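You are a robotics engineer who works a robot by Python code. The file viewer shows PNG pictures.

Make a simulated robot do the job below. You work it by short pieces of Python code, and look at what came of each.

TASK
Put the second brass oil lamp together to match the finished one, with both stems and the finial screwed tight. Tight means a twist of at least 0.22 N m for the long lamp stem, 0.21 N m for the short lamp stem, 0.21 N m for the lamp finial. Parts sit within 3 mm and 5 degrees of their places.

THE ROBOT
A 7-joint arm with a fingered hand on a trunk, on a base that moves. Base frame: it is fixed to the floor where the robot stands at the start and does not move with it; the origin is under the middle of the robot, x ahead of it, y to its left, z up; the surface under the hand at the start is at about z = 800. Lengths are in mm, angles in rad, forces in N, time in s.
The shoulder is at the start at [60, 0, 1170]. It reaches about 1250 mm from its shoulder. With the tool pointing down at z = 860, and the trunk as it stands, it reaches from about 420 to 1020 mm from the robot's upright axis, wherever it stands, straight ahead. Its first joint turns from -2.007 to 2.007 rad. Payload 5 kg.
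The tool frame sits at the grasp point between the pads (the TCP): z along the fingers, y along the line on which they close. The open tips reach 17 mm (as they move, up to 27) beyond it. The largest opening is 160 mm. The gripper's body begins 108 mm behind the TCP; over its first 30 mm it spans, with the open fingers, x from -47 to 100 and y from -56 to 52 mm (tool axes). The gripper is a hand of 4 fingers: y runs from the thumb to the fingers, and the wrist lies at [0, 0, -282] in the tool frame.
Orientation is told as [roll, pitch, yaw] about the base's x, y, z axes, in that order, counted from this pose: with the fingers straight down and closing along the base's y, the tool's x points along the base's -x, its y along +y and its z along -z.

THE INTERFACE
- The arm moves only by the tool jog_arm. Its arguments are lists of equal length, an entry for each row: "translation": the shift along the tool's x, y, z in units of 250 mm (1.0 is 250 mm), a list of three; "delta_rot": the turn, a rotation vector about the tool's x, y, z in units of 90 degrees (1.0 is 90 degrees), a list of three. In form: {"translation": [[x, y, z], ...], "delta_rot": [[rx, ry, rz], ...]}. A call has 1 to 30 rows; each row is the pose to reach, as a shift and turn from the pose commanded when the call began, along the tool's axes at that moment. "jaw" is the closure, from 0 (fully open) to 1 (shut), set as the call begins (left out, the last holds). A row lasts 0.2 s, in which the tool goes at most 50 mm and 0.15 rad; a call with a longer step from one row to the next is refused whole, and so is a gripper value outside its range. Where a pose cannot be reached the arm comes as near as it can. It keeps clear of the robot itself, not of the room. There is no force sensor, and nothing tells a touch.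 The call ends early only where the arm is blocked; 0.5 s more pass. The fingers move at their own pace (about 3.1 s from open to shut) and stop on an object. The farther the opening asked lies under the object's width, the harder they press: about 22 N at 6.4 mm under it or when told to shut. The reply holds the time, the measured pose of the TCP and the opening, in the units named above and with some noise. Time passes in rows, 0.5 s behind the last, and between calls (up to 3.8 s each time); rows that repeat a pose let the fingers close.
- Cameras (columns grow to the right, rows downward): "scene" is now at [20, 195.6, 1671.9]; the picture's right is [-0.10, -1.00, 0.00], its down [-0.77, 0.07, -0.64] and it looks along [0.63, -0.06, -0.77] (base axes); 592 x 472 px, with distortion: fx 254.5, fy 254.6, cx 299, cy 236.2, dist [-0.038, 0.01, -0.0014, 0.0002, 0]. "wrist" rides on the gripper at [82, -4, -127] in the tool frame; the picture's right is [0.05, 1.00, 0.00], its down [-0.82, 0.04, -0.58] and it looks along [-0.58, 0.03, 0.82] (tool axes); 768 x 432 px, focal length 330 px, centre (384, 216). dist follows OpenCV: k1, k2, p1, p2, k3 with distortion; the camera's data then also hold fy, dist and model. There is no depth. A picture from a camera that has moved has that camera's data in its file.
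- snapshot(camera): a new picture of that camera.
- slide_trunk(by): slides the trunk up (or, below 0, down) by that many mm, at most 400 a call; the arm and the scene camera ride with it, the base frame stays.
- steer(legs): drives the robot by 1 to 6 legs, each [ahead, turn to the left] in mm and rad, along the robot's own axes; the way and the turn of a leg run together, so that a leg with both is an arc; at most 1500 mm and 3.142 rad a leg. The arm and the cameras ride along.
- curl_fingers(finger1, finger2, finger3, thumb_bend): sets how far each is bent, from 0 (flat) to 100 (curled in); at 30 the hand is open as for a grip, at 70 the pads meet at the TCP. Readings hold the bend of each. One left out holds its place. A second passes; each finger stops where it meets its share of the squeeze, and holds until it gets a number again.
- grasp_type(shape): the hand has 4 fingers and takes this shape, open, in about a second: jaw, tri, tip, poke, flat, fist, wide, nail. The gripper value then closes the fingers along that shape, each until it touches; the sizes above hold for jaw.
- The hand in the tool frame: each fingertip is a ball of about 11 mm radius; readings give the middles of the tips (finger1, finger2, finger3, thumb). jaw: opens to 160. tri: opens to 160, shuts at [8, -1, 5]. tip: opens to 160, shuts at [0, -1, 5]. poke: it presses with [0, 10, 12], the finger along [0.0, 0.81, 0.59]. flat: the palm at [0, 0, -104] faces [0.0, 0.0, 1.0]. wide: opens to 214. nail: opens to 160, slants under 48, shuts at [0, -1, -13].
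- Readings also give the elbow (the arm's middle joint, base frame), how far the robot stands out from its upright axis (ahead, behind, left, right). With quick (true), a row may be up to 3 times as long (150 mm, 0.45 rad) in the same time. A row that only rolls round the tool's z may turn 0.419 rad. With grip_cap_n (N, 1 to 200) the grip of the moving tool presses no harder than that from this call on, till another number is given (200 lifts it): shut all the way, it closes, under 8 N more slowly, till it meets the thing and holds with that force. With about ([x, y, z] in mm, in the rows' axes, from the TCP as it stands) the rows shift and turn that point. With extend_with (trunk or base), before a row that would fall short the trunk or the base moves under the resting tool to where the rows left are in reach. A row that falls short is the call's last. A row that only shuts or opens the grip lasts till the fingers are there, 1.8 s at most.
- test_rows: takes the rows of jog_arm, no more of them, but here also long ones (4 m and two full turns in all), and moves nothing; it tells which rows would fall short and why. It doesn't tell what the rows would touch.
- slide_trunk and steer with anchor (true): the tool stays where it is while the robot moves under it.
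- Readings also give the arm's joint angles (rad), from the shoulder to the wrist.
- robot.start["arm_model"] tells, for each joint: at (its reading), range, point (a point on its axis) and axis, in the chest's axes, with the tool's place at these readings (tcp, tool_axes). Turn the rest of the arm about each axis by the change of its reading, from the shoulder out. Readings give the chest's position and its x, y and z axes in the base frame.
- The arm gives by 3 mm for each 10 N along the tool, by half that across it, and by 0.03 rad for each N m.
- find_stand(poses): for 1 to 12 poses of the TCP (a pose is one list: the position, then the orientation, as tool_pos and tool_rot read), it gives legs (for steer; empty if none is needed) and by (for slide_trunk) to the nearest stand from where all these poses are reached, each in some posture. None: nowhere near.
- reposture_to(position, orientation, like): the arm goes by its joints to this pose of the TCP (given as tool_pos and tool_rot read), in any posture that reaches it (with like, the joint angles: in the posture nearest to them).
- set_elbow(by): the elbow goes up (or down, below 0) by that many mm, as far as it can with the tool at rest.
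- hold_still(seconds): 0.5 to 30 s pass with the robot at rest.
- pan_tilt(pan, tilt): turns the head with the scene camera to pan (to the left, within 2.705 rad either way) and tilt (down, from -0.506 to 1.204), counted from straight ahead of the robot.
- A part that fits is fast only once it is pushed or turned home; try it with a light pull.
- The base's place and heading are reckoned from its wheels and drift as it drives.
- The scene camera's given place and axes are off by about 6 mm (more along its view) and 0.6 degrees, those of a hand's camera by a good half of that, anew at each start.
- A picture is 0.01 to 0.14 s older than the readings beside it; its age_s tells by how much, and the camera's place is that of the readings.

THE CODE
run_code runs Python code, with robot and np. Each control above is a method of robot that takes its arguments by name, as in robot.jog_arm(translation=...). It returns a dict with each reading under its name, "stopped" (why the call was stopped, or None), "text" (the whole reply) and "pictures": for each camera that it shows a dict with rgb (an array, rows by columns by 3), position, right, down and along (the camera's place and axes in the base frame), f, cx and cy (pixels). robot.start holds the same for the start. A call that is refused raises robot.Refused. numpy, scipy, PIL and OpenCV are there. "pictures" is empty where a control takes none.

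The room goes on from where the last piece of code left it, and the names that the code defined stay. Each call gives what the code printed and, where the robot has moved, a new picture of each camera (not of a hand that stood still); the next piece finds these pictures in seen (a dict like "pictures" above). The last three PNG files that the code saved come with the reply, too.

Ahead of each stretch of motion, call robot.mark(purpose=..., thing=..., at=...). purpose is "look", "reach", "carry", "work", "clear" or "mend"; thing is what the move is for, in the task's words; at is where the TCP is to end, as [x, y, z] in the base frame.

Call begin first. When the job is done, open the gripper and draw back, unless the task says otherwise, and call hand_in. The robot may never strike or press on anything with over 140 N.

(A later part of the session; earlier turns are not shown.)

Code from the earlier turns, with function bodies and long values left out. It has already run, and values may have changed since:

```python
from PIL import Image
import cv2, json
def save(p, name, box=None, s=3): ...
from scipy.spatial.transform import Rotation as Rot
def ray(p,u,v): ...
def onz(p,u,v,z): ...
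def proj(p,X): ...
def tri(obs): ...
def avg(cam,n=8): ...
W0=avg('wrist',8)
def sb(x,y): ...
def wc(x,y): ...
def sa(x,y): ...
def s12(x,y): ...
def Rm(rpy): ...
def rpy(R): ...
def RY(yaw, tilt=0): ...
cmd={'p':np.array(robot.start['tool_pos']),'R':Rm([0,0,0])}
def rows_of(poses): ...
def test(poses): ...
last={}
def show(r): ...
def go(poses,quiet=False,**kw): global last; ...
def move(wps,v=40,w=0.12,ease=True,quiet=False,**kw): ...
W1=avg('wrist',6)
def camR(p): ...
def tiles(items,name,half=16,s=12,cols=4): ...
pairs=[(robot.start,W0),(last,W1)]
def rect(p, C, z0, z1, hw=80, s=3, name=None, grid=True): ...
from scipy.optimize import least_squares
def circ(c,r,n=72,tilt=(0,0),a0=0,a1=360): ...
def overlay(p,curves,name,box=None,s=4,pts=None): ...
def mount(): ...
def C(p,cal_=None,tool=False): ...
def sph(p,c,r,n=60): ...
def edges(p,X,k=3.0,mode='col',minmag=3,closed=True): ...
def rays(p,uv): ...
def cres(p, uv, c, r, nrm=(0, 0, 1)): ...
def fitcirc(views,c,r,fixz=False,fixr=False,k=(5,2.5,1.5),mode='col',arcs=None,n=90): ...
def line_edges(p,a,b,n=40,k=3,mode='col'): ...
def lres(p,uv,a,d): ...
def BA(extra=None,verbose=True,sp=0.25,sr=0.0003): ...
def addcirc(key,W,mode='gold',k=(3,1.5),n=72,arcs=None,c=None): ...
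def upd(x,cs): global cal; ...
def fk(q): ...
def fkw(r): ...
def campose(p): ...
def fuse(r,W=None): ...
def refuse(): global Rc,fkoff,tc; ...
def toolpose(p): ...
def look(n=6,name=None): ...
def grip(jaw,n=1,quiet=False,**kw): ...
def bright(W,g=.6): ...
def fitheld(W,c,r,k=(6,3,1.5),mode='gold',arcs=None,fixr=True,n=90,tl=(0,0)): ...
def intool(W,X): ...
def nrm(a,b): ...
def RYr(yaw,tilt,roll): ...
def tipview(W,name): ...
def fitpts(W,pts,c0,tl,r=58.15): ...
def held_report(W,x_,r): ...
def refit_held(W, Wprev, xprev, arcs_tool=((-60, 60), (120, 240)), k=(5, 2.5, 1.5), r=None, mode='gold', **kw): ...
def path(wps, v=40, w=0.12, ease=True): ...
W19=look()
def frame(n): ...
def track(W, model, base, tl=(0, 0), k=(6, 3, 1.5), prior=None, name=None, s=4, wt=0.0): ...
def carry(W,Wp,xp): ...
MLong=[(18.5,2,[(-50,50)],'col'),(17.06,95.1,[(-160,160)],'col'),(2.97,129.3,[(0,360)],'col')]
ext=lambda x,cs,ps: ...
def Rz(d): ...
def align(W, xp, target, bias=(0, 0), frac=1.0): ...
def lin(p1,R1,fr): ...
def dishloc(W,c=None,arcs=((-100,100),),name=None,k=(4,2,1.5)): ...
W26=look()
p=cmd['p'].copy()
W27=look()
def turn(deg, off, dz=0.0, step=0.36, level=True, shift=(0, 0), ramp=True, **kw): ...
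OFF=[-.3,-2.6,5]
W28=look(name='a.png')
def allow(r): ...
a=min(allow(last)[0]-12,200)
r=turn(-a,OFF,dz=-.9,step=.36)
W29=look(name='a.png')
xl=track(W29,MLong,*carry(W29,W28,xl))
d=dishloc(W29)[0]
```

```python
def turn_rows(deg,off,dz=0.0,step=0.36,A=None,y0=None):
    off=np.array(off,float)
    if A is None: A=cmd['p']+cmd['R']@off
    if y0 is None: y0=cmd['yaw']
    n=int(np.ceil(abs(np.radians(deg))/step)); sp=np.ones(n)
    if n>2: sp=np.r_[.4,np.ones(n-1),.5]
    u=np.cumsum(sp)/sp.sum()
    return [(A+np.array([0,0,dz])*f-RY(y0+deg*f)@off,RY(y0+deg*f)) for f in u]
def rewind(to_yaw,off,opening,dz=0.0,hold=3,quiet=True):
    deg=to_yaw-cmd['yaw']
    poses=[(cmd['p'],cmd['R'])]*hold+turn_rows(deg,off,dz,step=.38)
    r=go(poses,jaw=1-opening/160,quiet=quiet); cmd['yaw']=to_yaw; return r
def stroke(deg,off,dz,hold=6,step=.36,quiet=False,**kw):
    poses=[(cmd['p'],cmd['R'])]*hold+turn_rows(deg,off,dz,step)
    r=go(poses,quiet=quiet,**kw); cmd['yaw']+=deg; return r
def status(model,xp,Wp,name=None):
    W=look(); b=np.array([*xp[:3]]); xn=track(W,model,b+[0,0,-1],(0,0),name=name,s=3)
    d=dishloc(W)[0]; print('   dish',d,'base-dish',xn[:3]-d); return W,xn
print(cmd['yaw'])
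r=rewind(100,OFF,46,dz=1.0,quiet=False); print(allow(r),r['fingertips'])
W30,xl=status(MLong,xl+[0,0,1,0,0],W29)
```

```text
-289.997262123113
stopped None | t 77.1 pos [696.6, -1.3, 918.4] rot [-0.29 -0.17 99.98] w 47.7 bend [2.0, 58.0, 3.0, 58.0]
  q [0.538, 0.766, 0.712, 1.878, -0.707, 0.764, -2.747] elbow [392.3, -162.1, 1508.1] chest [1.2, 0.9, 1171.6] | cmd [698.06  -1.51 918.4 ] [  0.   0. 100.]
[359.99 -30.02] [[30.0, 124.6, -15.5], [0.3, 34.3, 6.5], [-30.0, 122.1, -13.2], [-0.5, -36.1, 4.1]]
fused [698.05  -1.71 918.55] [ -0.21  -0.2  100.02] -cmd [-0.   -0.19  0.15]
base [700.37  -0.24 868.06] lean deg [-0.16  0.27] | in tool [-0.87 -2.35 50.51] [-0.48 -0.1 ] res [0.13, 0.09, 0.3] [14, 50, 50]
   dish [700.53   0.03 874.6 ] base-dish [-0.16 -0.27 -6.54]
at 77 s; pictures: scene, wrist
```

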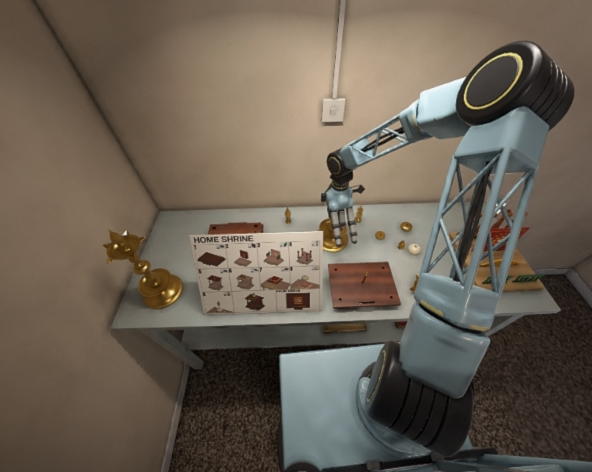

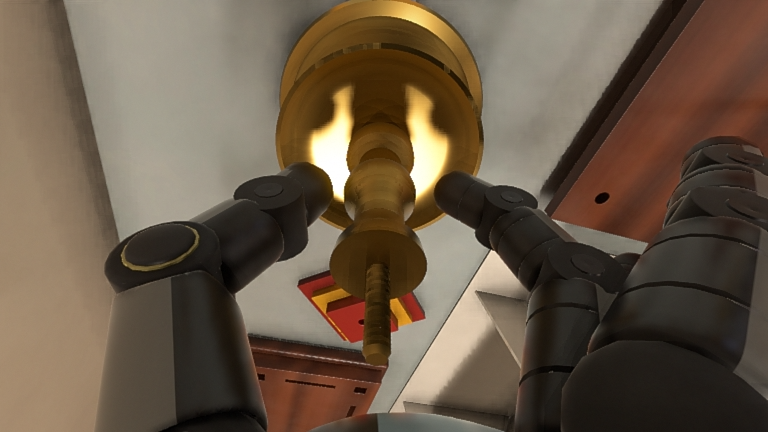

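```python
def stroke(deg,off,dz,hold=6,step=.36,quiet=False,pre=(0,0,0),**kw):
    p=cmd['p']+np.array(pre,float)
    poses=[(p,cmd['R'])]*hold+turn_rows(deg,off,dz,step,A=p+cmd['R']@np.array(off,float))
    r=go(poses,quiet=quiet,**kw); cmd['yaw']+=deg; return r
r=stroke(-390,OFF,-1.9,pre=(0,.4,1.2),jaw=1.0); print(r['fingertips'])
W31,xl=status(MLong,xl-[0,0,.6,0,0],W30)
if not r['stopped'] and r['gripper_width']>24:
    r=rewind(100,OFF,46,dz=0.3)
    r=stroke(-390,OFF,-1.9,jaw=1.0); print(r['fingertips'])
    W32,xl=status(MLong,xl-[0,0,.6,0,0],W31)
```

```text
stopped None | t 82.6 pos [698.2, 2.1, 917.3] rot [ 0.06 -0.23 69.61] w 29.5 bend [24.0, 65.0, 25.0, 61.0]
  q [-0.656, 0.86, -0.901, 1.878, 0.897, 0.869, 2.786] elbow [394.9, 213.8, 1478.9] chest [1.5, 1.0, 1171.1] | cmd [698.02   0.24 917.7 ] [ 0.  0. 70.]
[[30.0, 97.4, 3.8], [0.0, 21.8, 5.6], [-29.5, 96.6, 4.5], [0.1, -28.3, 2.6]]
fused [698.22   1.25 917.23] [-0.02 -0.2  69.66] -cmd [ 0.2   1.01 -0.47]
base [700.51   0.71 865.77] lean deg [0.07 0.2 ] | in tool [-0.11 -2.32 51.46] [-0.41 -0.03] res [0.18, 0.08, 0.1] [13, 48, 56]
   dish [700.87   0.89 873.74] base-dish [-0.36 -0.18 -7.97]
stopped None | t 95.3 pos [696.8, 1.2, 916.9] rot [-0.29  0.   69.61] w 28.2 bend [26.0, 65.0, 26.0, 62.0]
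  q [-0.665, 0.864, -0.911, 1.88, 0.902, 0.869, 2.784] elbow [394.1, 218.3, 1475.5] chest [0.3, -2.1, 1170.0] | cmd [698.02   0.24 916.1 ] [ 0.  0. 70.]
[[30.1, 95.2, 3.3], [-0.7, 21.3, 6.2], [-29.4, 94.8, 3.1], [0.2, -28.0, 3.6]]
fused [697.29  -0.57 917.23] [-0.27 -0.03 69.63] -cmd [-0.73 -0.81  1.13]
base [699.98  -0.65 864.55] lean deg [0.08 0.21] | in tool [-0.84 -2.3  52.69] [-0.25 -0.28] res [0.14, 0.13, 0.08] [14, 49, 57]
   dish [700.38  -0.45 874.17] base-dish [-0.4  -0.19 -9.61]
at 95 s; pictures: scene, wrist
```

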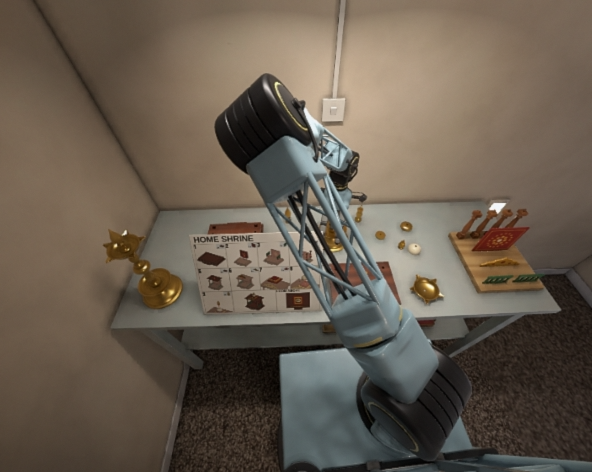

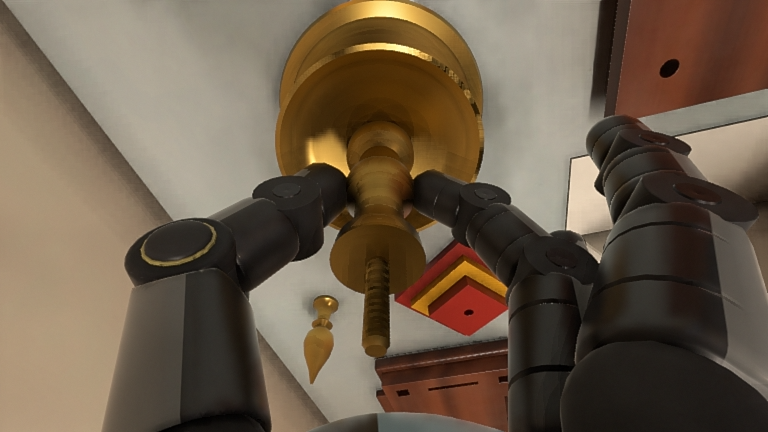

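```python
r=rewind(100,OFF,46,dz=-0.3)
r=stroke(-240,OFF,-1.6,jaw=1.0); print(r['fingertips'])
W33,xl=status(MLong,xl,W32)
def fingerpix(W):
    # centres of the knuckle discs of thumb and middle finger, tracked against a reference picture
    out=[]
    for (u,v,h) in FREF[1]:
        T=cv2.resize(cv2.cvtColor(bright(FREF[0])['rgb'],cv2.COLOR_RGB2GRAY)[v-h//2:v+h//2,u-h:u+h],None,fx=4,fy=4,interpolation=cv2.INTER_CUBIC)
        I=cv2.resize(cv2.cvtColor(bright(W)['rgb'],cv2.COLOR_RGB2GRAY)[v-h//2-14:v+h//2+14,u-h-14:u+h+14],None,fx=4,fy=4,interpolation=cv2.INTER_CUBIC)
        g=lambda a: cv2.GaussianBlur(np.hypot(cv2.Sobel(a,cv2.CV_32F,1,0,ksize=5),cv2.Sobel(a,cv2.CV_32F,0,1,ksize=5)),(0,0),2)
        M=cv2.matchTemplate(g(I),g(T),cv2.TM_CCOEFF_NORMED); _,mx,_,loc=cv2.minMaxLoc(M); out.append((loc[0]/4-14,loc[1]/4-14,round(mx,2)))
    return out
FREF=(W32,[(285,190,22),(487,191,18)])
for W in (W29,W31,W33): print(fingerpix(W))
```

```text
stopped None | t 106.5 pos [701.0, -0.8, 913.2] rot [  -0.06    0.17 -140.15] w 29.2 bend [24.0, 65.0, 23.0, 62.0]
  q [-0.232, 0.667, -0.305, 1.868, 0.316, 0.653, 0.611] elbow [394.6, 66.4, 1539.3] chest [0.1, -2.2, 1170.7] | cmd [702.46  -2.17 914.2 ] [   0.    0. -140.]
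[[30.4, 98.5, 4.3], [0.3, 21.8, 6.2], [-30.0, 99.3, 2.8], [-0.6, -28.1, 3.8]]
fused [700.55  -2.52 914.35] [  -0.09    0.21 -140.16] -cmd [-1.92 -0.36  0.15]
base [698.63  -1.29 862.92] lean deg [-0.06 -0.13] | in tool [-0.88 -2.1  51.43] [ 0.09 -0.03] res [0.15, 0.18, 0.12] [15, 48, 60]
   dish [698.95  -1.34 873.55] base-dish [ -0.33   0.05 -10.64]
[(-0.25, 0.25, 0.96), (0.5, 0.0, 0.97)]
[(-0.75, 0.5, 0.95), (0.75, 0.25, 0.97)]
[(0.5, 0.0, 0.94), (1.5, 0.25, 0.96)]
at 106 s; pictures: scene, wrist
```

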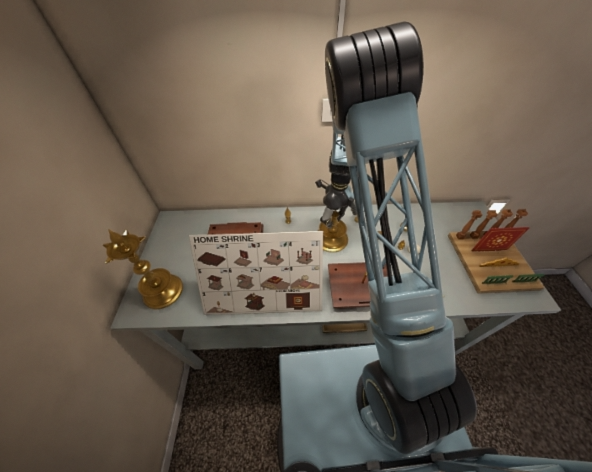

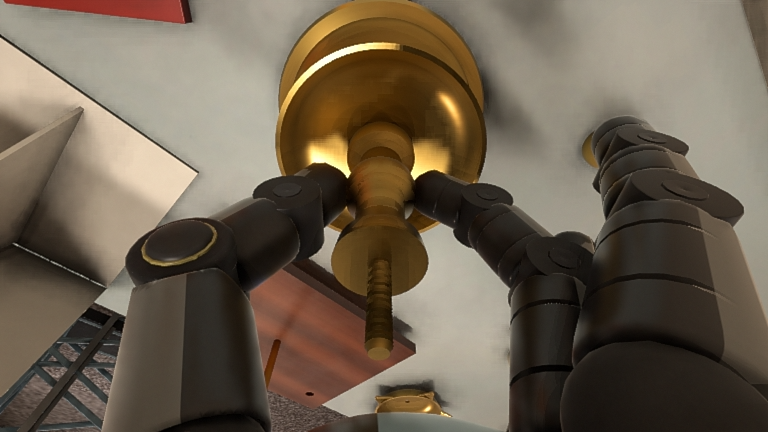

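```python
FREF=(W33,FREF[1])
def step(deg,dz,model,xp,st=.17):
    r=stroke(deg,OFF,dz,hold=0,step=st,quiet=True)
    W=look(); xn=track(W,model,xp[:3],(0,0)); 
    e=(np.degrees(rpy(W['Rt'])[2])-cmd['yaw']+180)%360-180
    print('   yaw',cmd['yaw'],'lag %.2f'%e,'q7',r['joint angles'][6],'w',r['gripper_width'],r['bend'],r['fingertips'][1],r['fingertips'][3],fingerpix(W),r['stopped'])
    return W,xn
W34,xl=step(-60,-1.2,MLong,xl); d=dishloc(W34)[0]; print('base-dish',xl[:3]-d)
```

```text
fused [699.3   -1.7  914.45] [ -0.26   0.08 159.79] -cmd [-0.65  1.21  1.45]
base [699.18   0.07 863.09] lean deg [-0.26  0.01] | in tool [-0.81 -1.4  51.36] [-0.16 -0.18] res [0.15, 0.11, 0.18] [5, 48, 60]
   yaw -200 lag -0.21 q7 1.445 w 28.7 [24.0, 64.0, 23.0, 62.0] [0.3, 21.8, 6.2] [-0.6, -28.1, 3.8] [(1.0, 0.0, 0.95), (0.75, 0.0, 0.97)] None
base-dish [ -0.35  -0.2  -11.36]
at 108 s; pictures: scene, wrist
```

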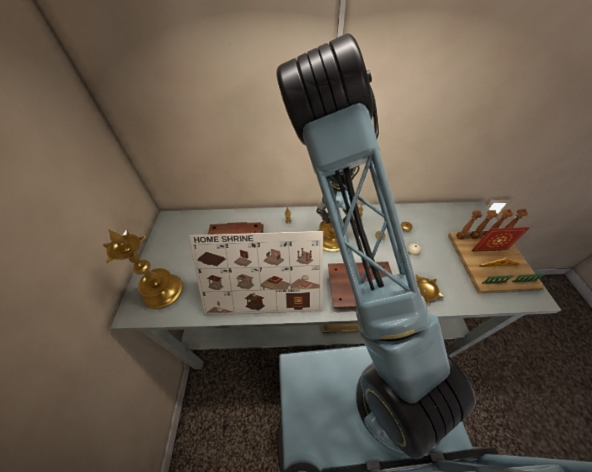

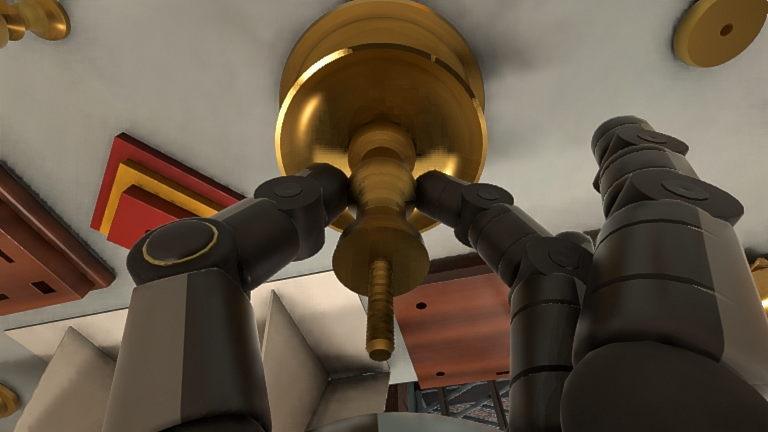

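```python
W35,xl=step(-45,-.2,MLong,xl); d=dishloc(W35)[0]; print('base-dish',xl[:3]-d)
ims=[overlay(bright(W),[],None,box=(265,0,500,240),s=3) for W in (W34,W35)]
Image.fromarray(np.hstack(ims)).save('a.png')
```

```text
fused [697.89  -0.33 914.09] [ -0.29  -0.08 115.31] -cmd [-0.45  1.41  1.3 ]
base [699.53   0.72 863.01] lean deg [-0.31  0.1 ] | in tool [-0.18 -1.68 51.1 ] [-0.3  -0.05] res [0.04, 0.09, 0.16] [14, 48, 59]
   yaw -245 lag 0.31 q7 2.093 w 28.6 [24.0, 65.0, 23.0, 62.0] [0.3, 21.8, 6.2] [-0.6, -28.1, 3.8] [(1.25, 0.0, 0.92), (0.25, 0.0, 0.97)] None
base-dish [ -0.15  -0.08 -10.88]
at 110 s; pictures: scene, wrist, a.png
```

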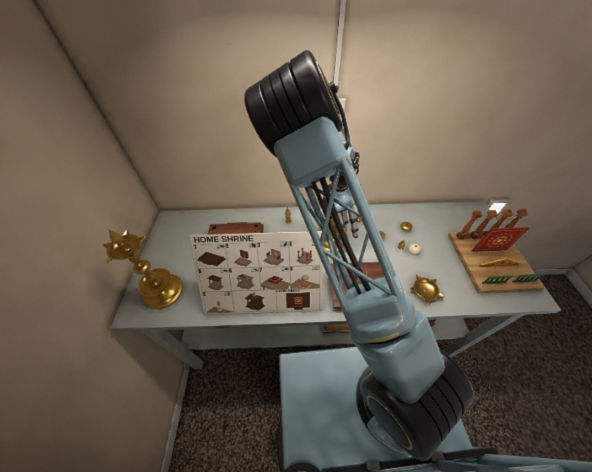

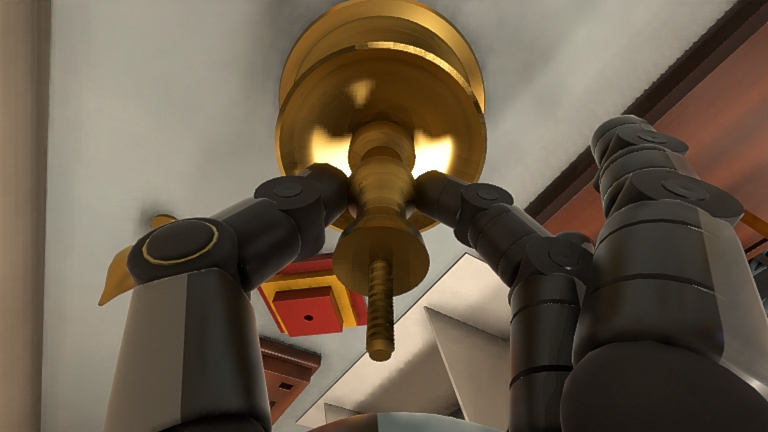

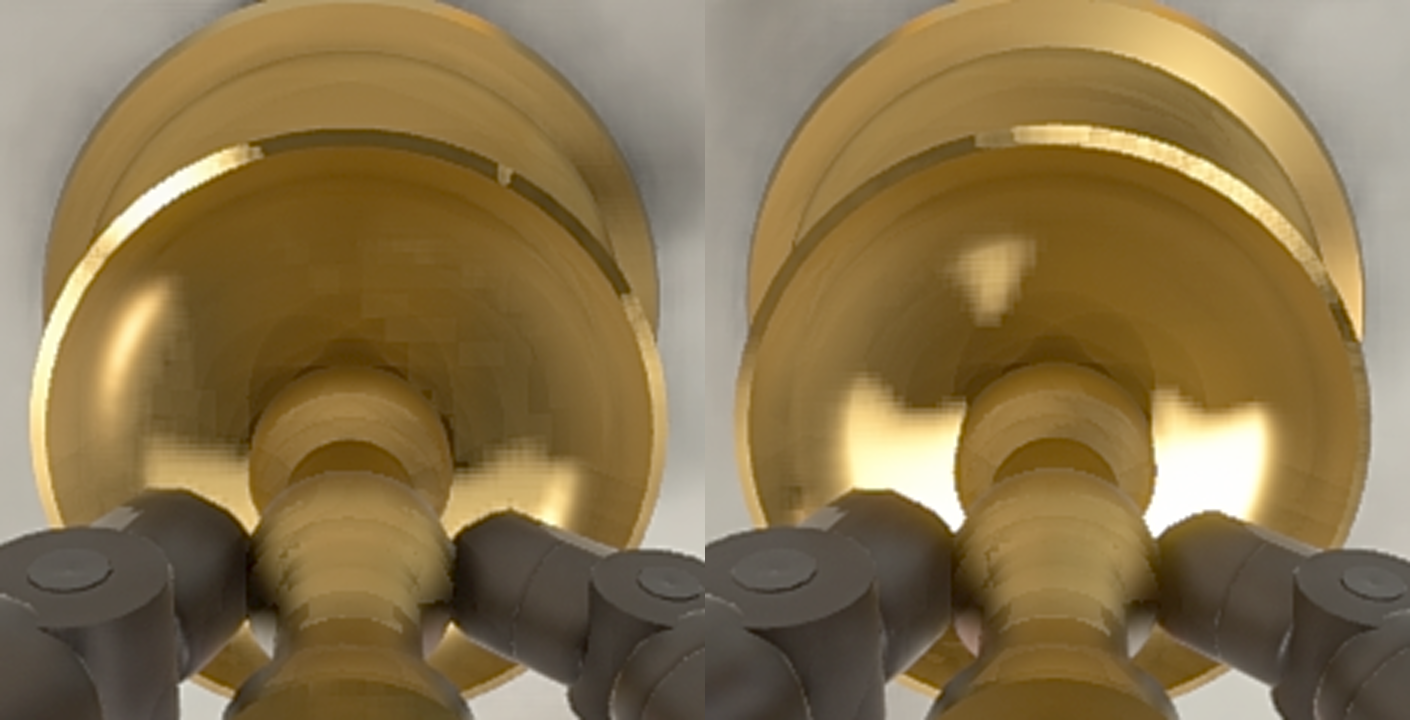

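```python
W36,xl=step(-12,0,MLong,xl,st=.07); d=dishloc(W36)[0]; print('base-dish',xl[:3]-d)
for r_,W in pairs[-9:]:
    print(np.degrees(rpy(fkw(r_)[1])[2]).round(2),np.degrees(r_['tool_rot'][2]).round(2),np.degrees(rpy(campose(W)[1])[2]).round(2), r_['joint angles'])
```

```text
fused [697.69   0.48 913.54] [ -0.35  -0.15 103.84] -cmd [-0.41  1.72  0.74]
base [699.49   0.89 862.64] lean deg [-0.08  0.14] | in tool [ 0.17 -1.54 50.91] [-0.3 -0.3] res [0.08, 0.11, 0.14] [14, 50, 57]
   yaw -257 lag 0.84 q7 2.25 w 28.6 [24.0, 65.0, 23.0, 62.0] [0.3, 21.8, 6.2] [-0.6, -28.1, 3.8] [(1.0, 0.0, 0.92), (0.25, 0.0, 0.98)] None
base-dish [ -0.2   -0.06 -10.89]
-90.16 -90.18 -90.2 [-0.072, 0.642, -0.093, 1.861, 0.094, 0.646, -0.075]
69.64 69.61 69.67 [-0.658, 0.857, -0.906, 1.88, 0.899, 0.871, 2.782]
100.01 99.98 100.04 [0.538, 0.766, 0.712, 1.878, -0.707, 0.764, -2.747]
69.62 69.61 69.71 [-0.656, 0.86, -0.901, 1.878, 0.897, 0.869, 2.786]
69.62 69.61 69.65 [-0.665, 0.864, -0.911, 1.88, 0.902, 0.869, 2.784]
-140.15 -140.15 -140.18 [-0.232, 0.667, -0.305, 1.868, 0.316, 0.653, 0.611]
159.8 159.74 159.82 [-0.424, 0.723, -0.565, 1.873, 0.579, 0.712, 1.445]
115.25 115.51 115.27 [-0.546, 0.784, -0.737, 1.876, 0.749, 0.778, 2.093]
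103.78 103.88 103.87 [-0.586, 0.81, -0.794, 1.88, 0.808, 0.803, 2.25]
at 111 s; pictures: scene, wrist
```

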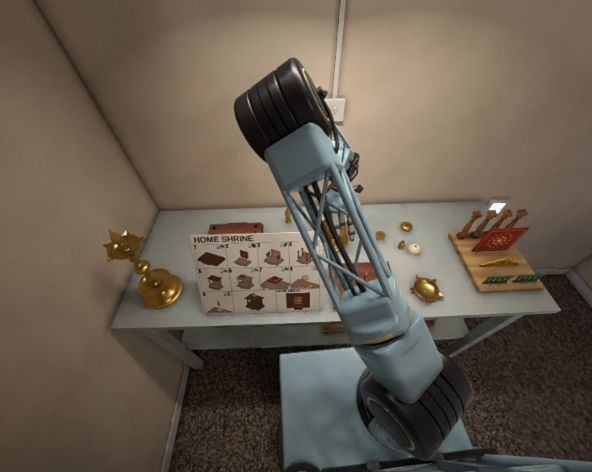

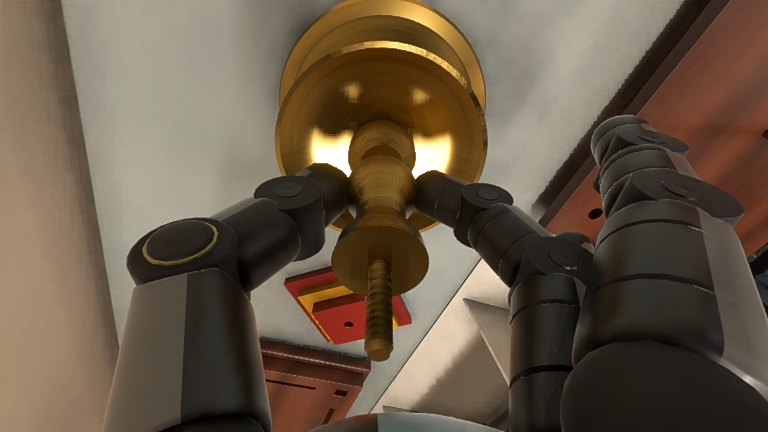

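```python
robot.mark(purpose='clear',thing='long lamp stem',at=[698,-1,914])
r=grip(1-70/160,n=4)
W37=look(); print('yaw released',np.degrees(rpy(W37['Rt'])[2]))
xl=track(W37,MLong,xl[:3],(0,0)); d=dishloc(W37)[0]; print('base-dish',xl[:3]-d)
tiles([(W0,(218,149.5)),(W28,(392.5,385.5)),(W0,(319,124.5)),(W34,(727,30)),(W19,(10,82)),(W28,(501.5,341)),(W28,(292.5,383.3)),(W0,(197.5,41.5))],'a.png')
```

```text
stopped None | t 113.0 pos [698.4, 0.2, 913.2] rot [ -0.34  -0.06 103.19] w 69.6 bend [1.0, 53.0, 2.0, 53.0]
  q [-0.586, 0.813, -0.796, 1.878, 0.81, 0.805, 2.258] elbow [394.4, 183.6, 1492.2] chest [0.0, 1.7, 1170.3] | cmd [698.1   -1.24 912.8 ] [  0.   0. 103.]
  tips [[30.3, 125.2, -15.6], [-0.2, 44.8, 6.3], [-30.0, 122.9, -13.0], [0.3, -48.4, 4.9]]
fused [698.14  -0.08 912.74] [ -0.24  -0.09 103.23] -cmd [ 0.04  1.17 -0.06]
yaw released 103.23289429945824
base [700.02   0.97 862.93] lean deg [-0.05  0.3 ] | in tool [-0.51 -1.86 49.82] [-0.4  -0.26] res [0.06, 0.07, 0.16] [13, 50, 56]
base-dish [ -0.26  -0.15 -10.75]
at 113 s; pictures: scene, wrist, a.png
```

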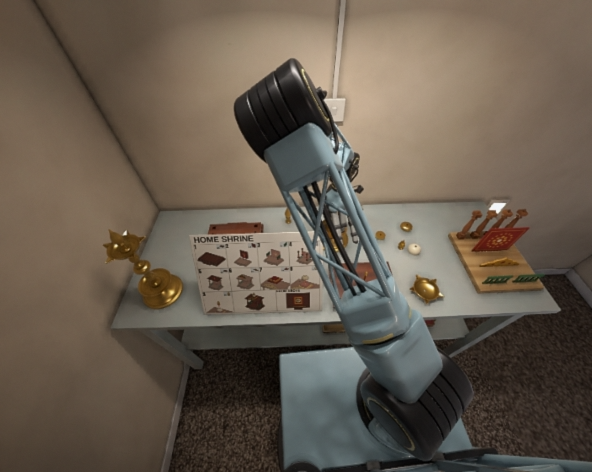

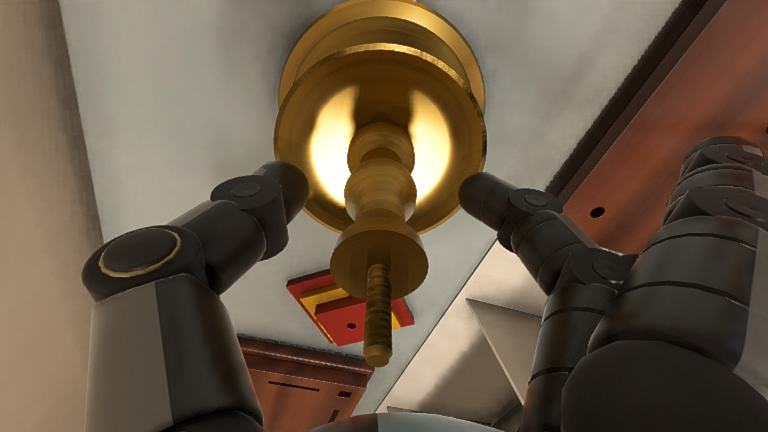

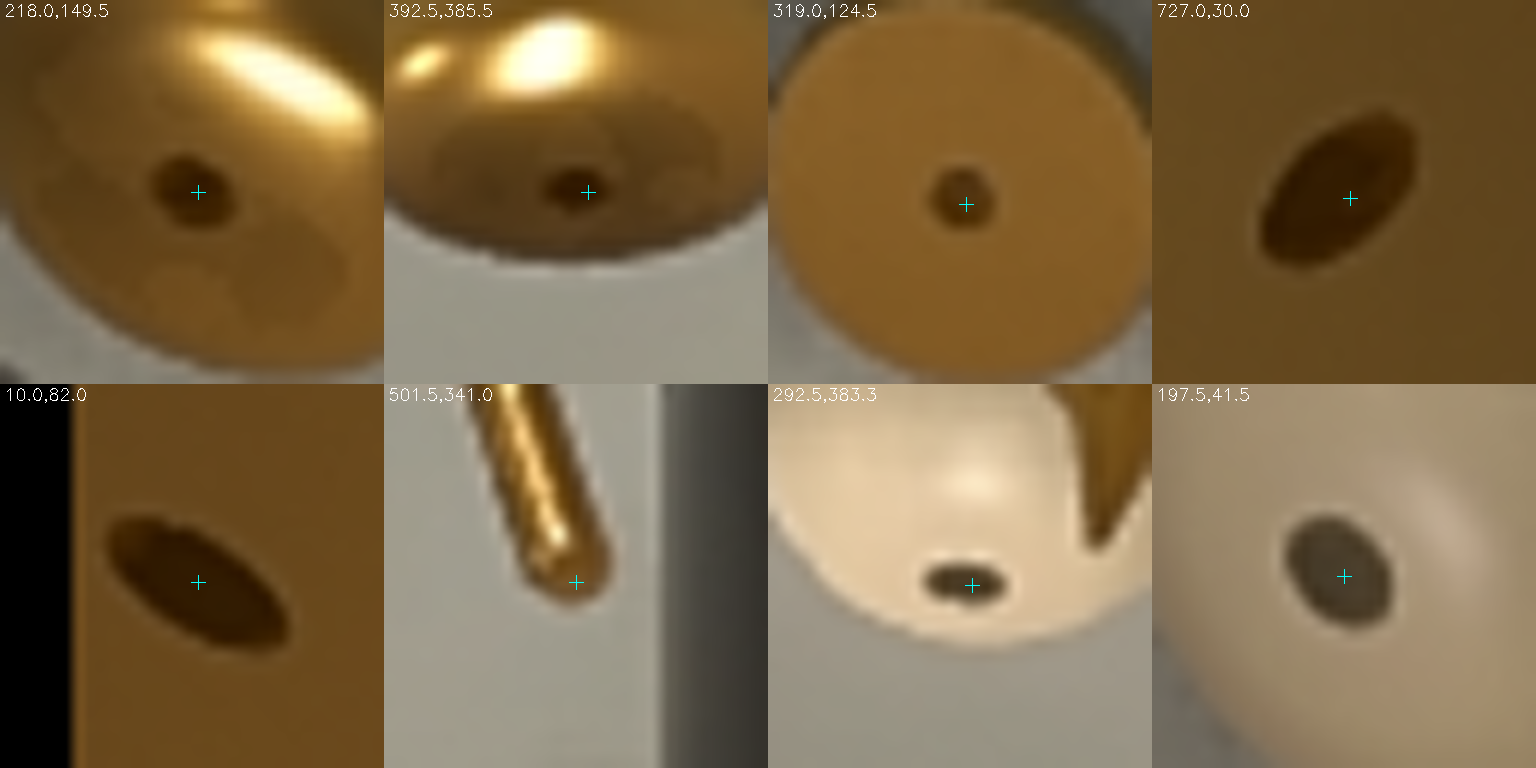

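```python
BEAD,e=tri([(C(W0),217.6,149.5),(C(W28),391.6,385.4)]); print('bead',BEAD,e)
COL,e=tri([(C(W0),318.8,124.0),(C(W34),726.1,29.4),(C(W19),10,82.2)]); print('collar',COL,e)
print('short',tri([(C(W0),373.9,231.7),(C(W1),188.2,94.4),(C(W28),501.1,341.2)]))
print('dome',tri([(C(W0),197.1,41.2),(C(W28),291.9,383.2)]),'kalash',tri([(C(W0),241,70.7),(C(W28),303,380.3)]))
rect(C(W28),BEAD,785,845,hw=40,s=10,name='a.png')
LT=xl.copy()
wps=[([700,-60,925],-250,0),([706,-200,935],-205,0),([BEAD[0],BEAD[1]+10,880],-168,0),([BEAD[0],BEAD[1],845],-165,0)]
poses,y=path(wps,v=36,w=.13); print(len(poses),test(poses)['text'])
```

```text
bead [ 728.92 -347.47  825.38] [1.0, 1.0]
collar [ 692.52 -216.38  815.58] [1.4, 1.1, 0.4]
short (array([ 799.19, -141.78,  896.51]), [1.1, 1.2, 0.3])
dome (array([ 602.9 , -336.38,  831.18]), [1.2, 1.2]) kalash (array([ 625.49, -287.55,  853.2 ]), [0.9, 0.9])
15 every row is in reach
fingertips at the last pose, as now bent (base frame): [[790.0, -460.0, 859.0], [740.0, -390.0, 839.0], [731.0, -474.0, 857.0], [716.0, -301.0, 841.0]]
at 113 s; pictures: scene, wrist, a.png
```

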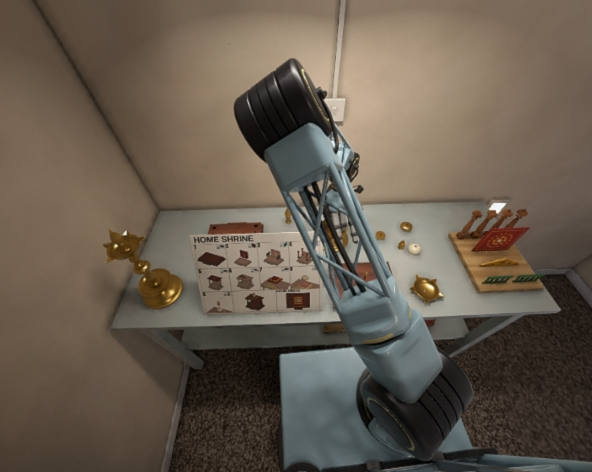

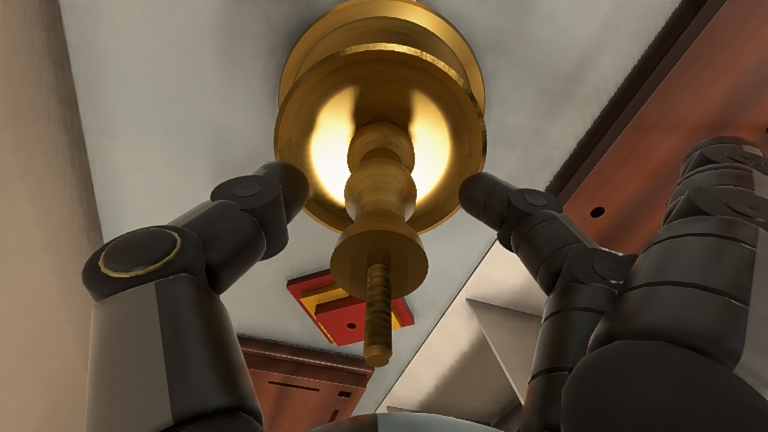

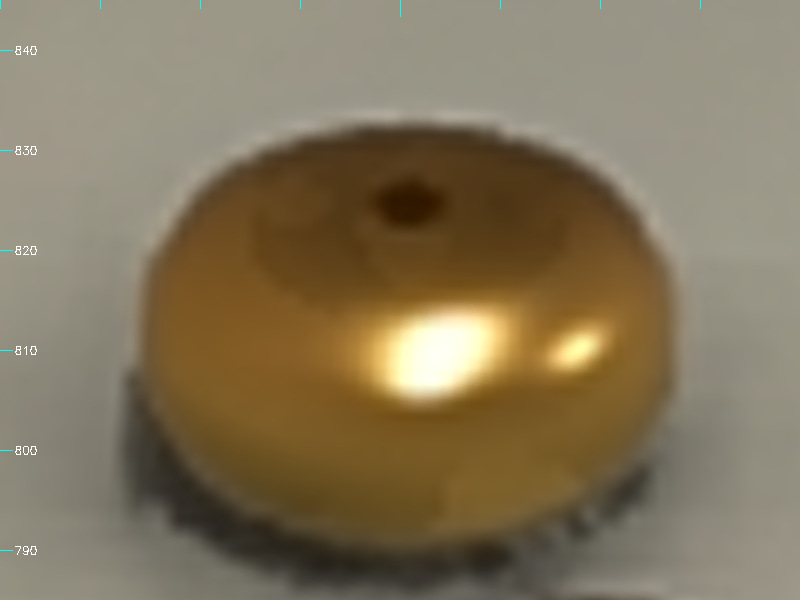

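```python
robot.mark(purpose='reach',thing='brass bead of the lamp',at=[float(BEAD[0]),float(BEAD[1]),819])
r=move(wps,v=36,w=.13); print(r['fingertips'])
W38=look(name='a.png')
```

```text
stopped None | t 116.6 pos [726.9, -346.9, 844.9] rot [  -0.11    0.11 -165.01] w 69.6 bend [1.0, 53.0, 2.0, 53.0]
  q [0.23, 0.939, -0.377, 1.527, 0.447, 0.759, 0.513] elbow [471.9, -113.7, 1434.1] chest [-0.1, 1.5, 1170.3] | cmd [ 728.92 -347.47  845.  ] [   0.    0. -165.]
[[30.3, 125.2, -15.6], [-0.2, 44.8, 6.3], [-30.0, 122.9, -13.0], [0.3, -48.4, 4.9]]
fused [ 727.65 -346.22  844.28] [   0.06    0.13 -164.9 ] -cmd [-1.27  1.25 -0.72]
at 117 s; pictures: scene, wrist, a.png
```

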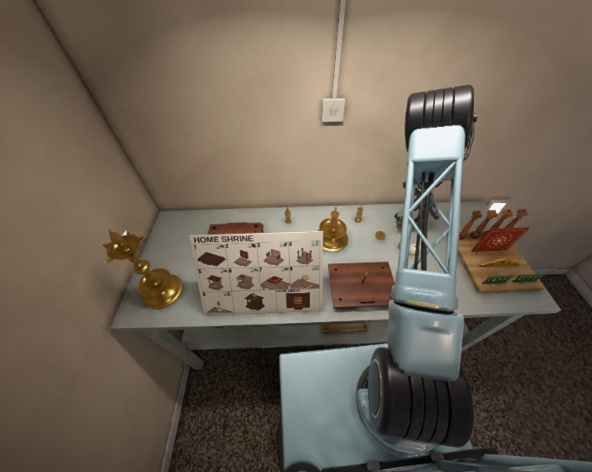

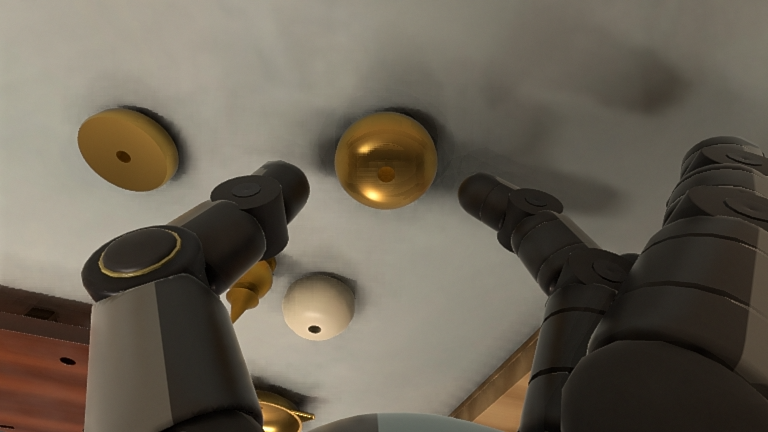

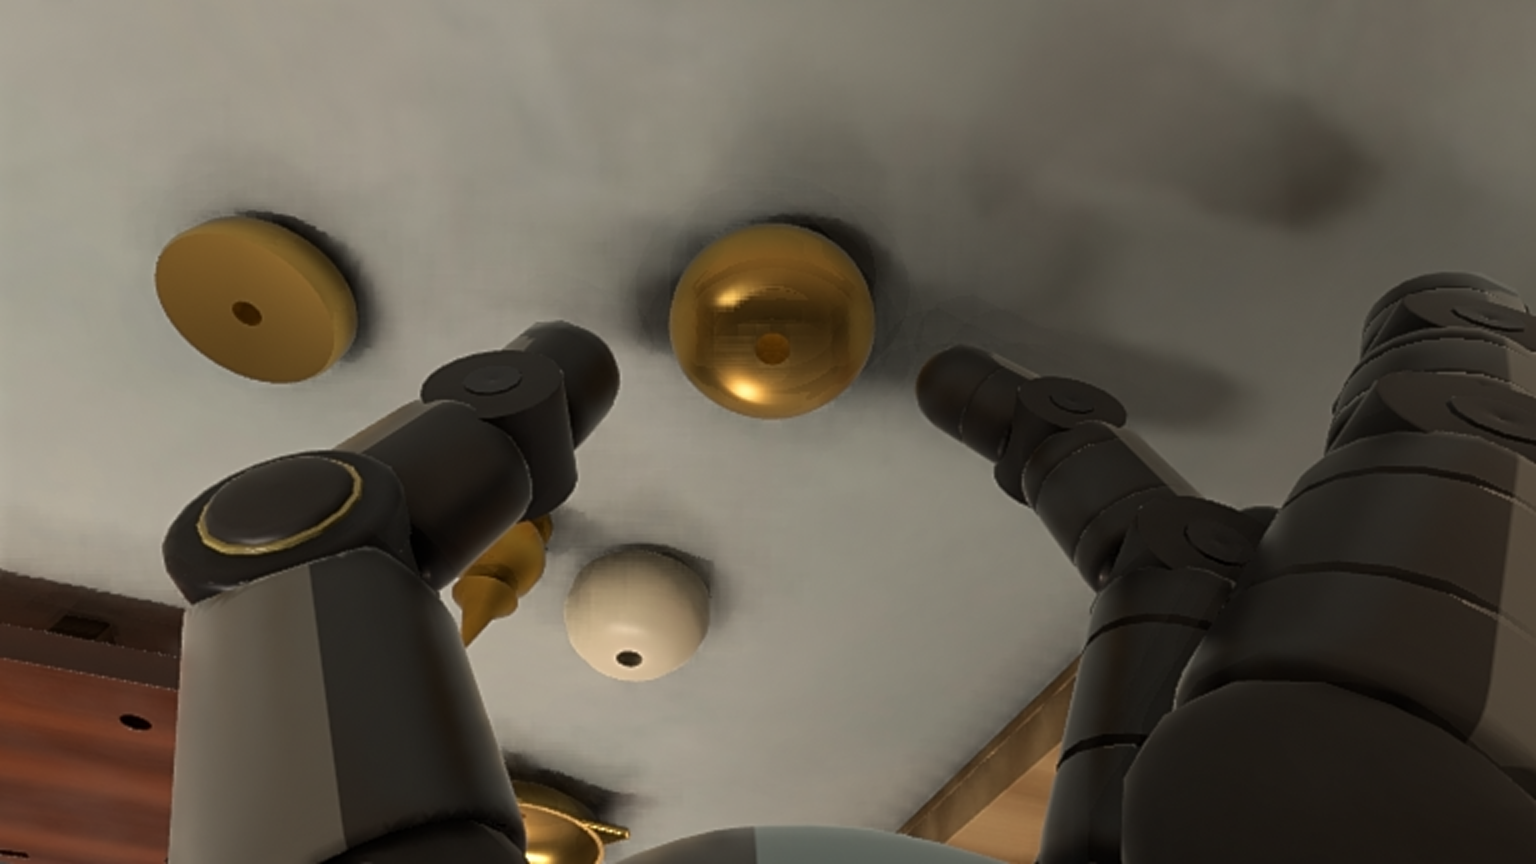

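```python
def se_prof(a,c,pw,n=41):
    t=np.linspace(-np.pi/2,np.pi/2,n); return a*np.abs(np.cos(t))**(2/pw), c*np.sign(t)*np.abs(np.sin(t))**(2/pw)
def sil_res(q,uv,cen,n,prof):
    # signed pixel distance of image points from the outline of a convex solid of revolution
    r_,z_=prof; M=Rot.from_rotvec(np.r_[frame(n),0]).as_matrix(); a=np.linspace(0,2*np.pi,120,endpoint=False)
    X=np.stack([np.outer(r_,np.cos(a)),np.outer(r_,np.sin(a)),np.outer(z_,np.ones_like(a))],-1).reshape(-1,3)@M.T+cen
    P=proj(q,X); b=np.linspace(0,2*np.pi,240,endpoint=False); N=np.stack([np.cos(b),np.sin(b)],1); h=(P@N.T).max(0)
    if uv is None: return P[(P@N[::3].T).argmax(0)],X[(P@N[::3].T).argmax(0)]
    return (uv@N.T-h).max(1)
def sil_edges(q,cen,n,prof,k,mode='gold',mask=None):
    P,X=sil_res(q,None,cen,n,prof); E=edges(q,X,k,mode)
    return E if mask is None else E[mask(E)]
views=[C(W0),C(W28),C(W38)]
h38=fitcirc([views[2]],onz(views[2],386.2,174,825.4),4.2,fixz=True,n=24,k=(2,1.5))[0]; print(h38,proj(views[2],h38[:3]))
huv=[(217.6,149.5),(391.6,385.4),tuple(proj(views[2],h38[:3])[0])]
y=np.array([*h38[:2],26.5,12.7,2.4,0,0,0,0])
for k in (4,2):
    cen=lambda y,i: np.array([y[0],y[1],800.5+y[3]])+([*y[5+2*i:7+2*i],0] if i<2 else 0)
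    Es=[sil_edges(q,cen(y,i),[0,0,1],se_prof(*y[2:5]),k) for i,q in enumerate(views)]
    f=lambda y: np.concatenate([sil_res(q,E,cen(y,i),[0,0,1],se_prof(*y[2:5])) for i,(q,E) in enumerate(zip(views,Es))]+[(proj(q,cen(y,i)+[0,0,y[3]])[0]-uv)*3 for i,(q,uv) in enumerate(zip(views,huv))]+[y[5:]*.5])
    s=least_squares(f,y,loss='soft_l1',f_scale=.3,diff_step=1e-4); y=s.x
print(y,np.median(np.abs(s.fun)))
BP=y[2:5].copy(); bc=cen(y,2); print('in tool',intool(W38,bc))
overlay(views[2],[sil_res(views[2],None,bc,[0,0,1],se_prof(*BP))[1],circ(bc+[0,0,BP[1]],h38[3],16)],'a.png',s=7,pts=Es[2])
COL,e=tri([(C(W0),318.8,124.0),(C(W34),726.1,29.4),(C(W19),10,82.2),(C(W38),123.2,156.3)]); print('collar',COL,e)
```

```text
[ 729.26 -346.52  825.4     4.41] [[385.79 174.11]]
[ 729.06 -346.57   26.38   12.52    2.51    0.91   -1.37   -1.      0.94] 0.17700617917637373
in tool [ 1.19  0.68 31.26]
collar [ 692.64 -216.39  815.45] [1.3, 1.1, 0.4, 0.3]
at 117 s; pictures: a.png
```

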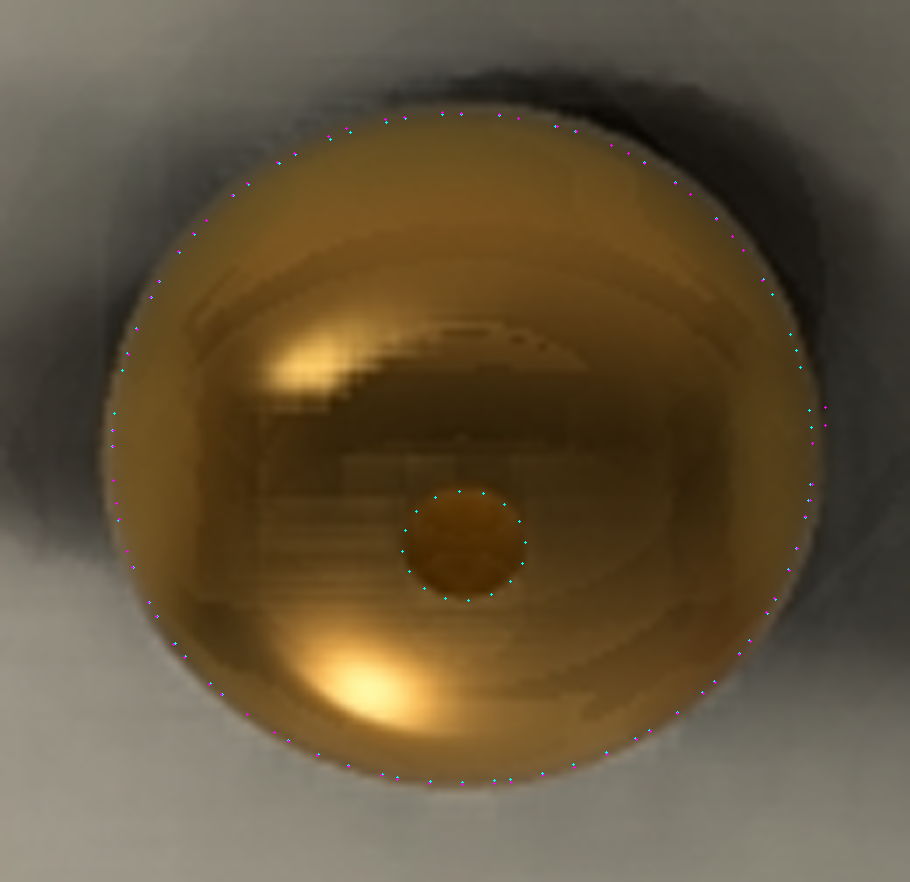

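```python
sh=W38['Rt']@np.array([1.19,2.9,0]); tg=cmd['p']+sh; tg[2]=819.3; R=cmd['R']
r=go([(tg+[0,0,z],R) for z in (21,12,5,1.2,0)],jaw=1-60/160,quiet=True)
r=go([(tg,R)]*6,jaw=1.0,grip_cap_n=16); print(r['fingertips'])
W39=look()
def track_bead(W,cen,n=(0,0,1),name=None,k=(5,2.5,1.5),tilt=True):
    q=C(W); y=np.r_[cen,frame(n)]; y0=y.copy(); prof=se_prof(*BP)
    for kk in k:
        n=nrm(*y[3:]); c2=proj(q,y[:3])[0]
        E=sil_edges(q,y[:3],n,prof,kk,mask=lambda E: np.abs(E[:,1]-c2[1]-3)>24)
        H=edges(q,circ(y[:3]+n*BP[1],4.4,24,tilt=y[3:]),kk)
        f=lambda y: np.r_[sil_res(q,E,y[:3],nrm(*y[3:]),prof),cres(q,H,y[:3]+nrm(*y[3:])*BP[1],4.4,nrm(*y[3:])),(y[3:]-y0[3:])*(0 if tilt else 1e3)]
        s=least_squares(f,y,loss='soft_l1',f_scale=.3,x_scale=[1,1,1,.05,.05],jac='3-point',diff_step=None); y=s.x
    n=nrm(*y[3:]); print('bead centre',y[:3],'lean',np.degrees(n[:2]),'in tool',intool(W,y[:3]),np.degrees((W['Rt'].T@n)[:2]),np.median(np.abs(s.fun)),len(E),len(H))
    if name: overlay(bright(q),[sil_res(q,None,y[:3],n,prof)[1],circ(y[:3]+n*BP[1],4.4,16,tilt=y[3:])],name,s=6,pts=np.vstack([E,H]))
    return y
xb0=track_bead(W38,bc)
xb=track_bead(W39,bc,name='a.png')
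```

```text
stopped None | t 120.1 pos [732.1, -350.0, 818.1] rot [  -0.11    0.11 -165.01] w 49.7 bend [25.0, 59.0, 23.0, 57.0]
  q [0.23, 0.983, -0.382, 1.508, 0.476, 0.744, 0.494] elbow [483.6, -115.2, 1412.8] chest [0.3, 0.1, 1169.9] | cmd [ 730.83 -349.96  819.3 ] [   0.    0. -165.]
[[29.8, 97.3, 4.2], [0.6, 33.1, 6.8], [-29.4, 99.3, 2.6], [0.0, -38.1, 4.0]]
fused [ 731.22 -349.57  818.46] [  -0.      0.05 -164.92] -cmd [ 0.39  0.39 -0.84]
bead centre [ 729.   -346.55  812.9 ] lean [1.24 0.33] in tool [ 1.14  0.64 31.39] [1.41 0.07] 0.09517833479048932 50 24
bead centre [ 729.62 -348.57  812.93] lean [1.54 0.5 ] in tool [-1.29 -1.37  5.53] [ 1.67 -0.09] 0.09971896432554672 51 24
at 120 s; pictures: scene, wrist, a.png
```

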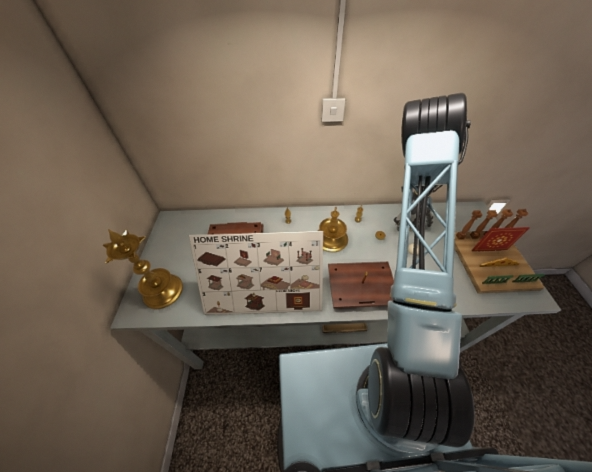

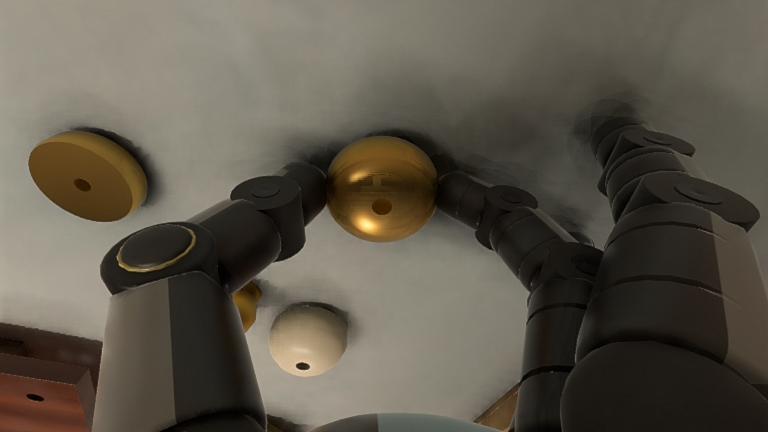

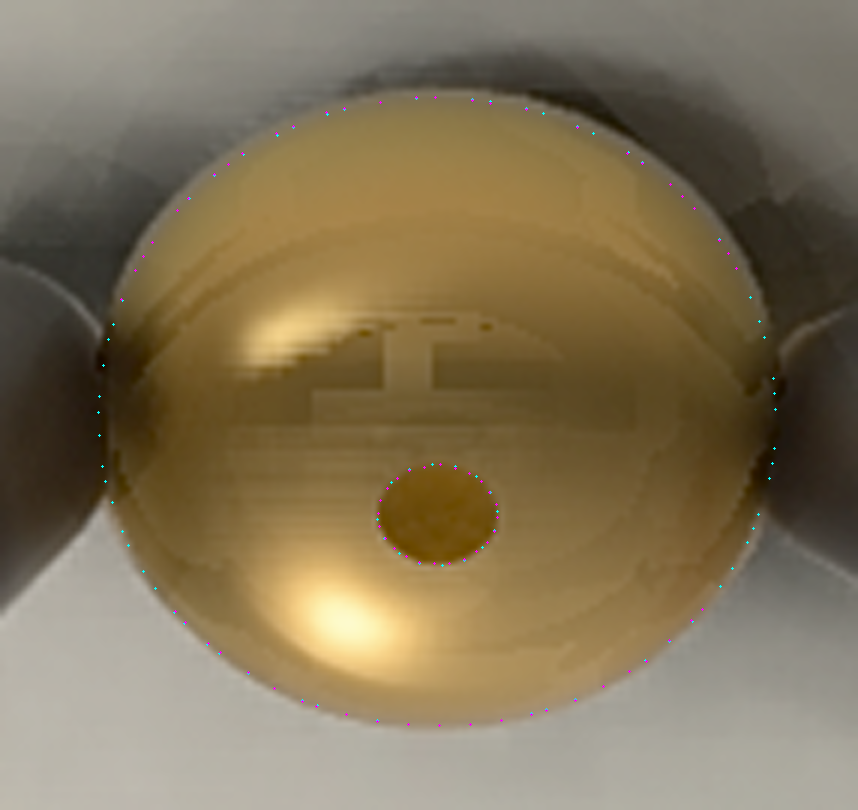

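```python
robot.mark(purpose='carry',thing='brass bead onto the long lamp stem',at=[700,0,976])
wps=[([731,-346,860],-162,0),([722,-220,990],-120,0),([716,-27,1022],-60,0)]
poses,y=path(wps,v=34,w=.13); t=test(poses)['text']; print(len(poses),t)
if t.startswith('every'):
    r=move(wps,v=34,w=.13); print(r['fingertips'])
    W40=look(name='a.png')
    c,tl=carry(W40,W39,xb); xb=track_bead(W40,c,nrm(*tl),name='b.png')
```

```text
17 every row is in reach
fingertips at the last pose, as now bent (base frame): [[785.0, 48.0, 1018.0], [744.0, -10.0, 1016.0], [816.0, -3.0, 1019.0], [683.0, -46.0, 1018.0]]
stopped None | t 124.0 pos [716.0, -26.3, 1021.3] rot [  0.11   0.   -60.05] w 49.5 bend [27.0, 59.0, 24.0, 57.0]
  q [0.042, 0.52, 0.002, 1.787, 0.0, 0.831, -0.564] elbow [347.0, -11.7, 1581.6] chest [-0.0, -0.2, 1169.1] | cmd [ 716.  -27. 1022.] [  0.   0. -60.]
[[31.1, 94.6, 3.2], [0.6, 33.1, 6.8], [-30.0, 96.7, 4.1], [0.0, -38.1, 4.0]]
fused [ 715.94  -26.65 1021.34] [  0.16  -0.02 -60.04] -cmd [-0.06  0.35 -0.66]
bead centre [ 715.18  -27.97 1016.21] lean [-0.76  0.84] in tool [-0.76 -1.33  5.13] [ 1.09 -0.08] 0.12663504455859045 51 24
at 124 s; pictures: scene, wrist, a.png, b.png
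```

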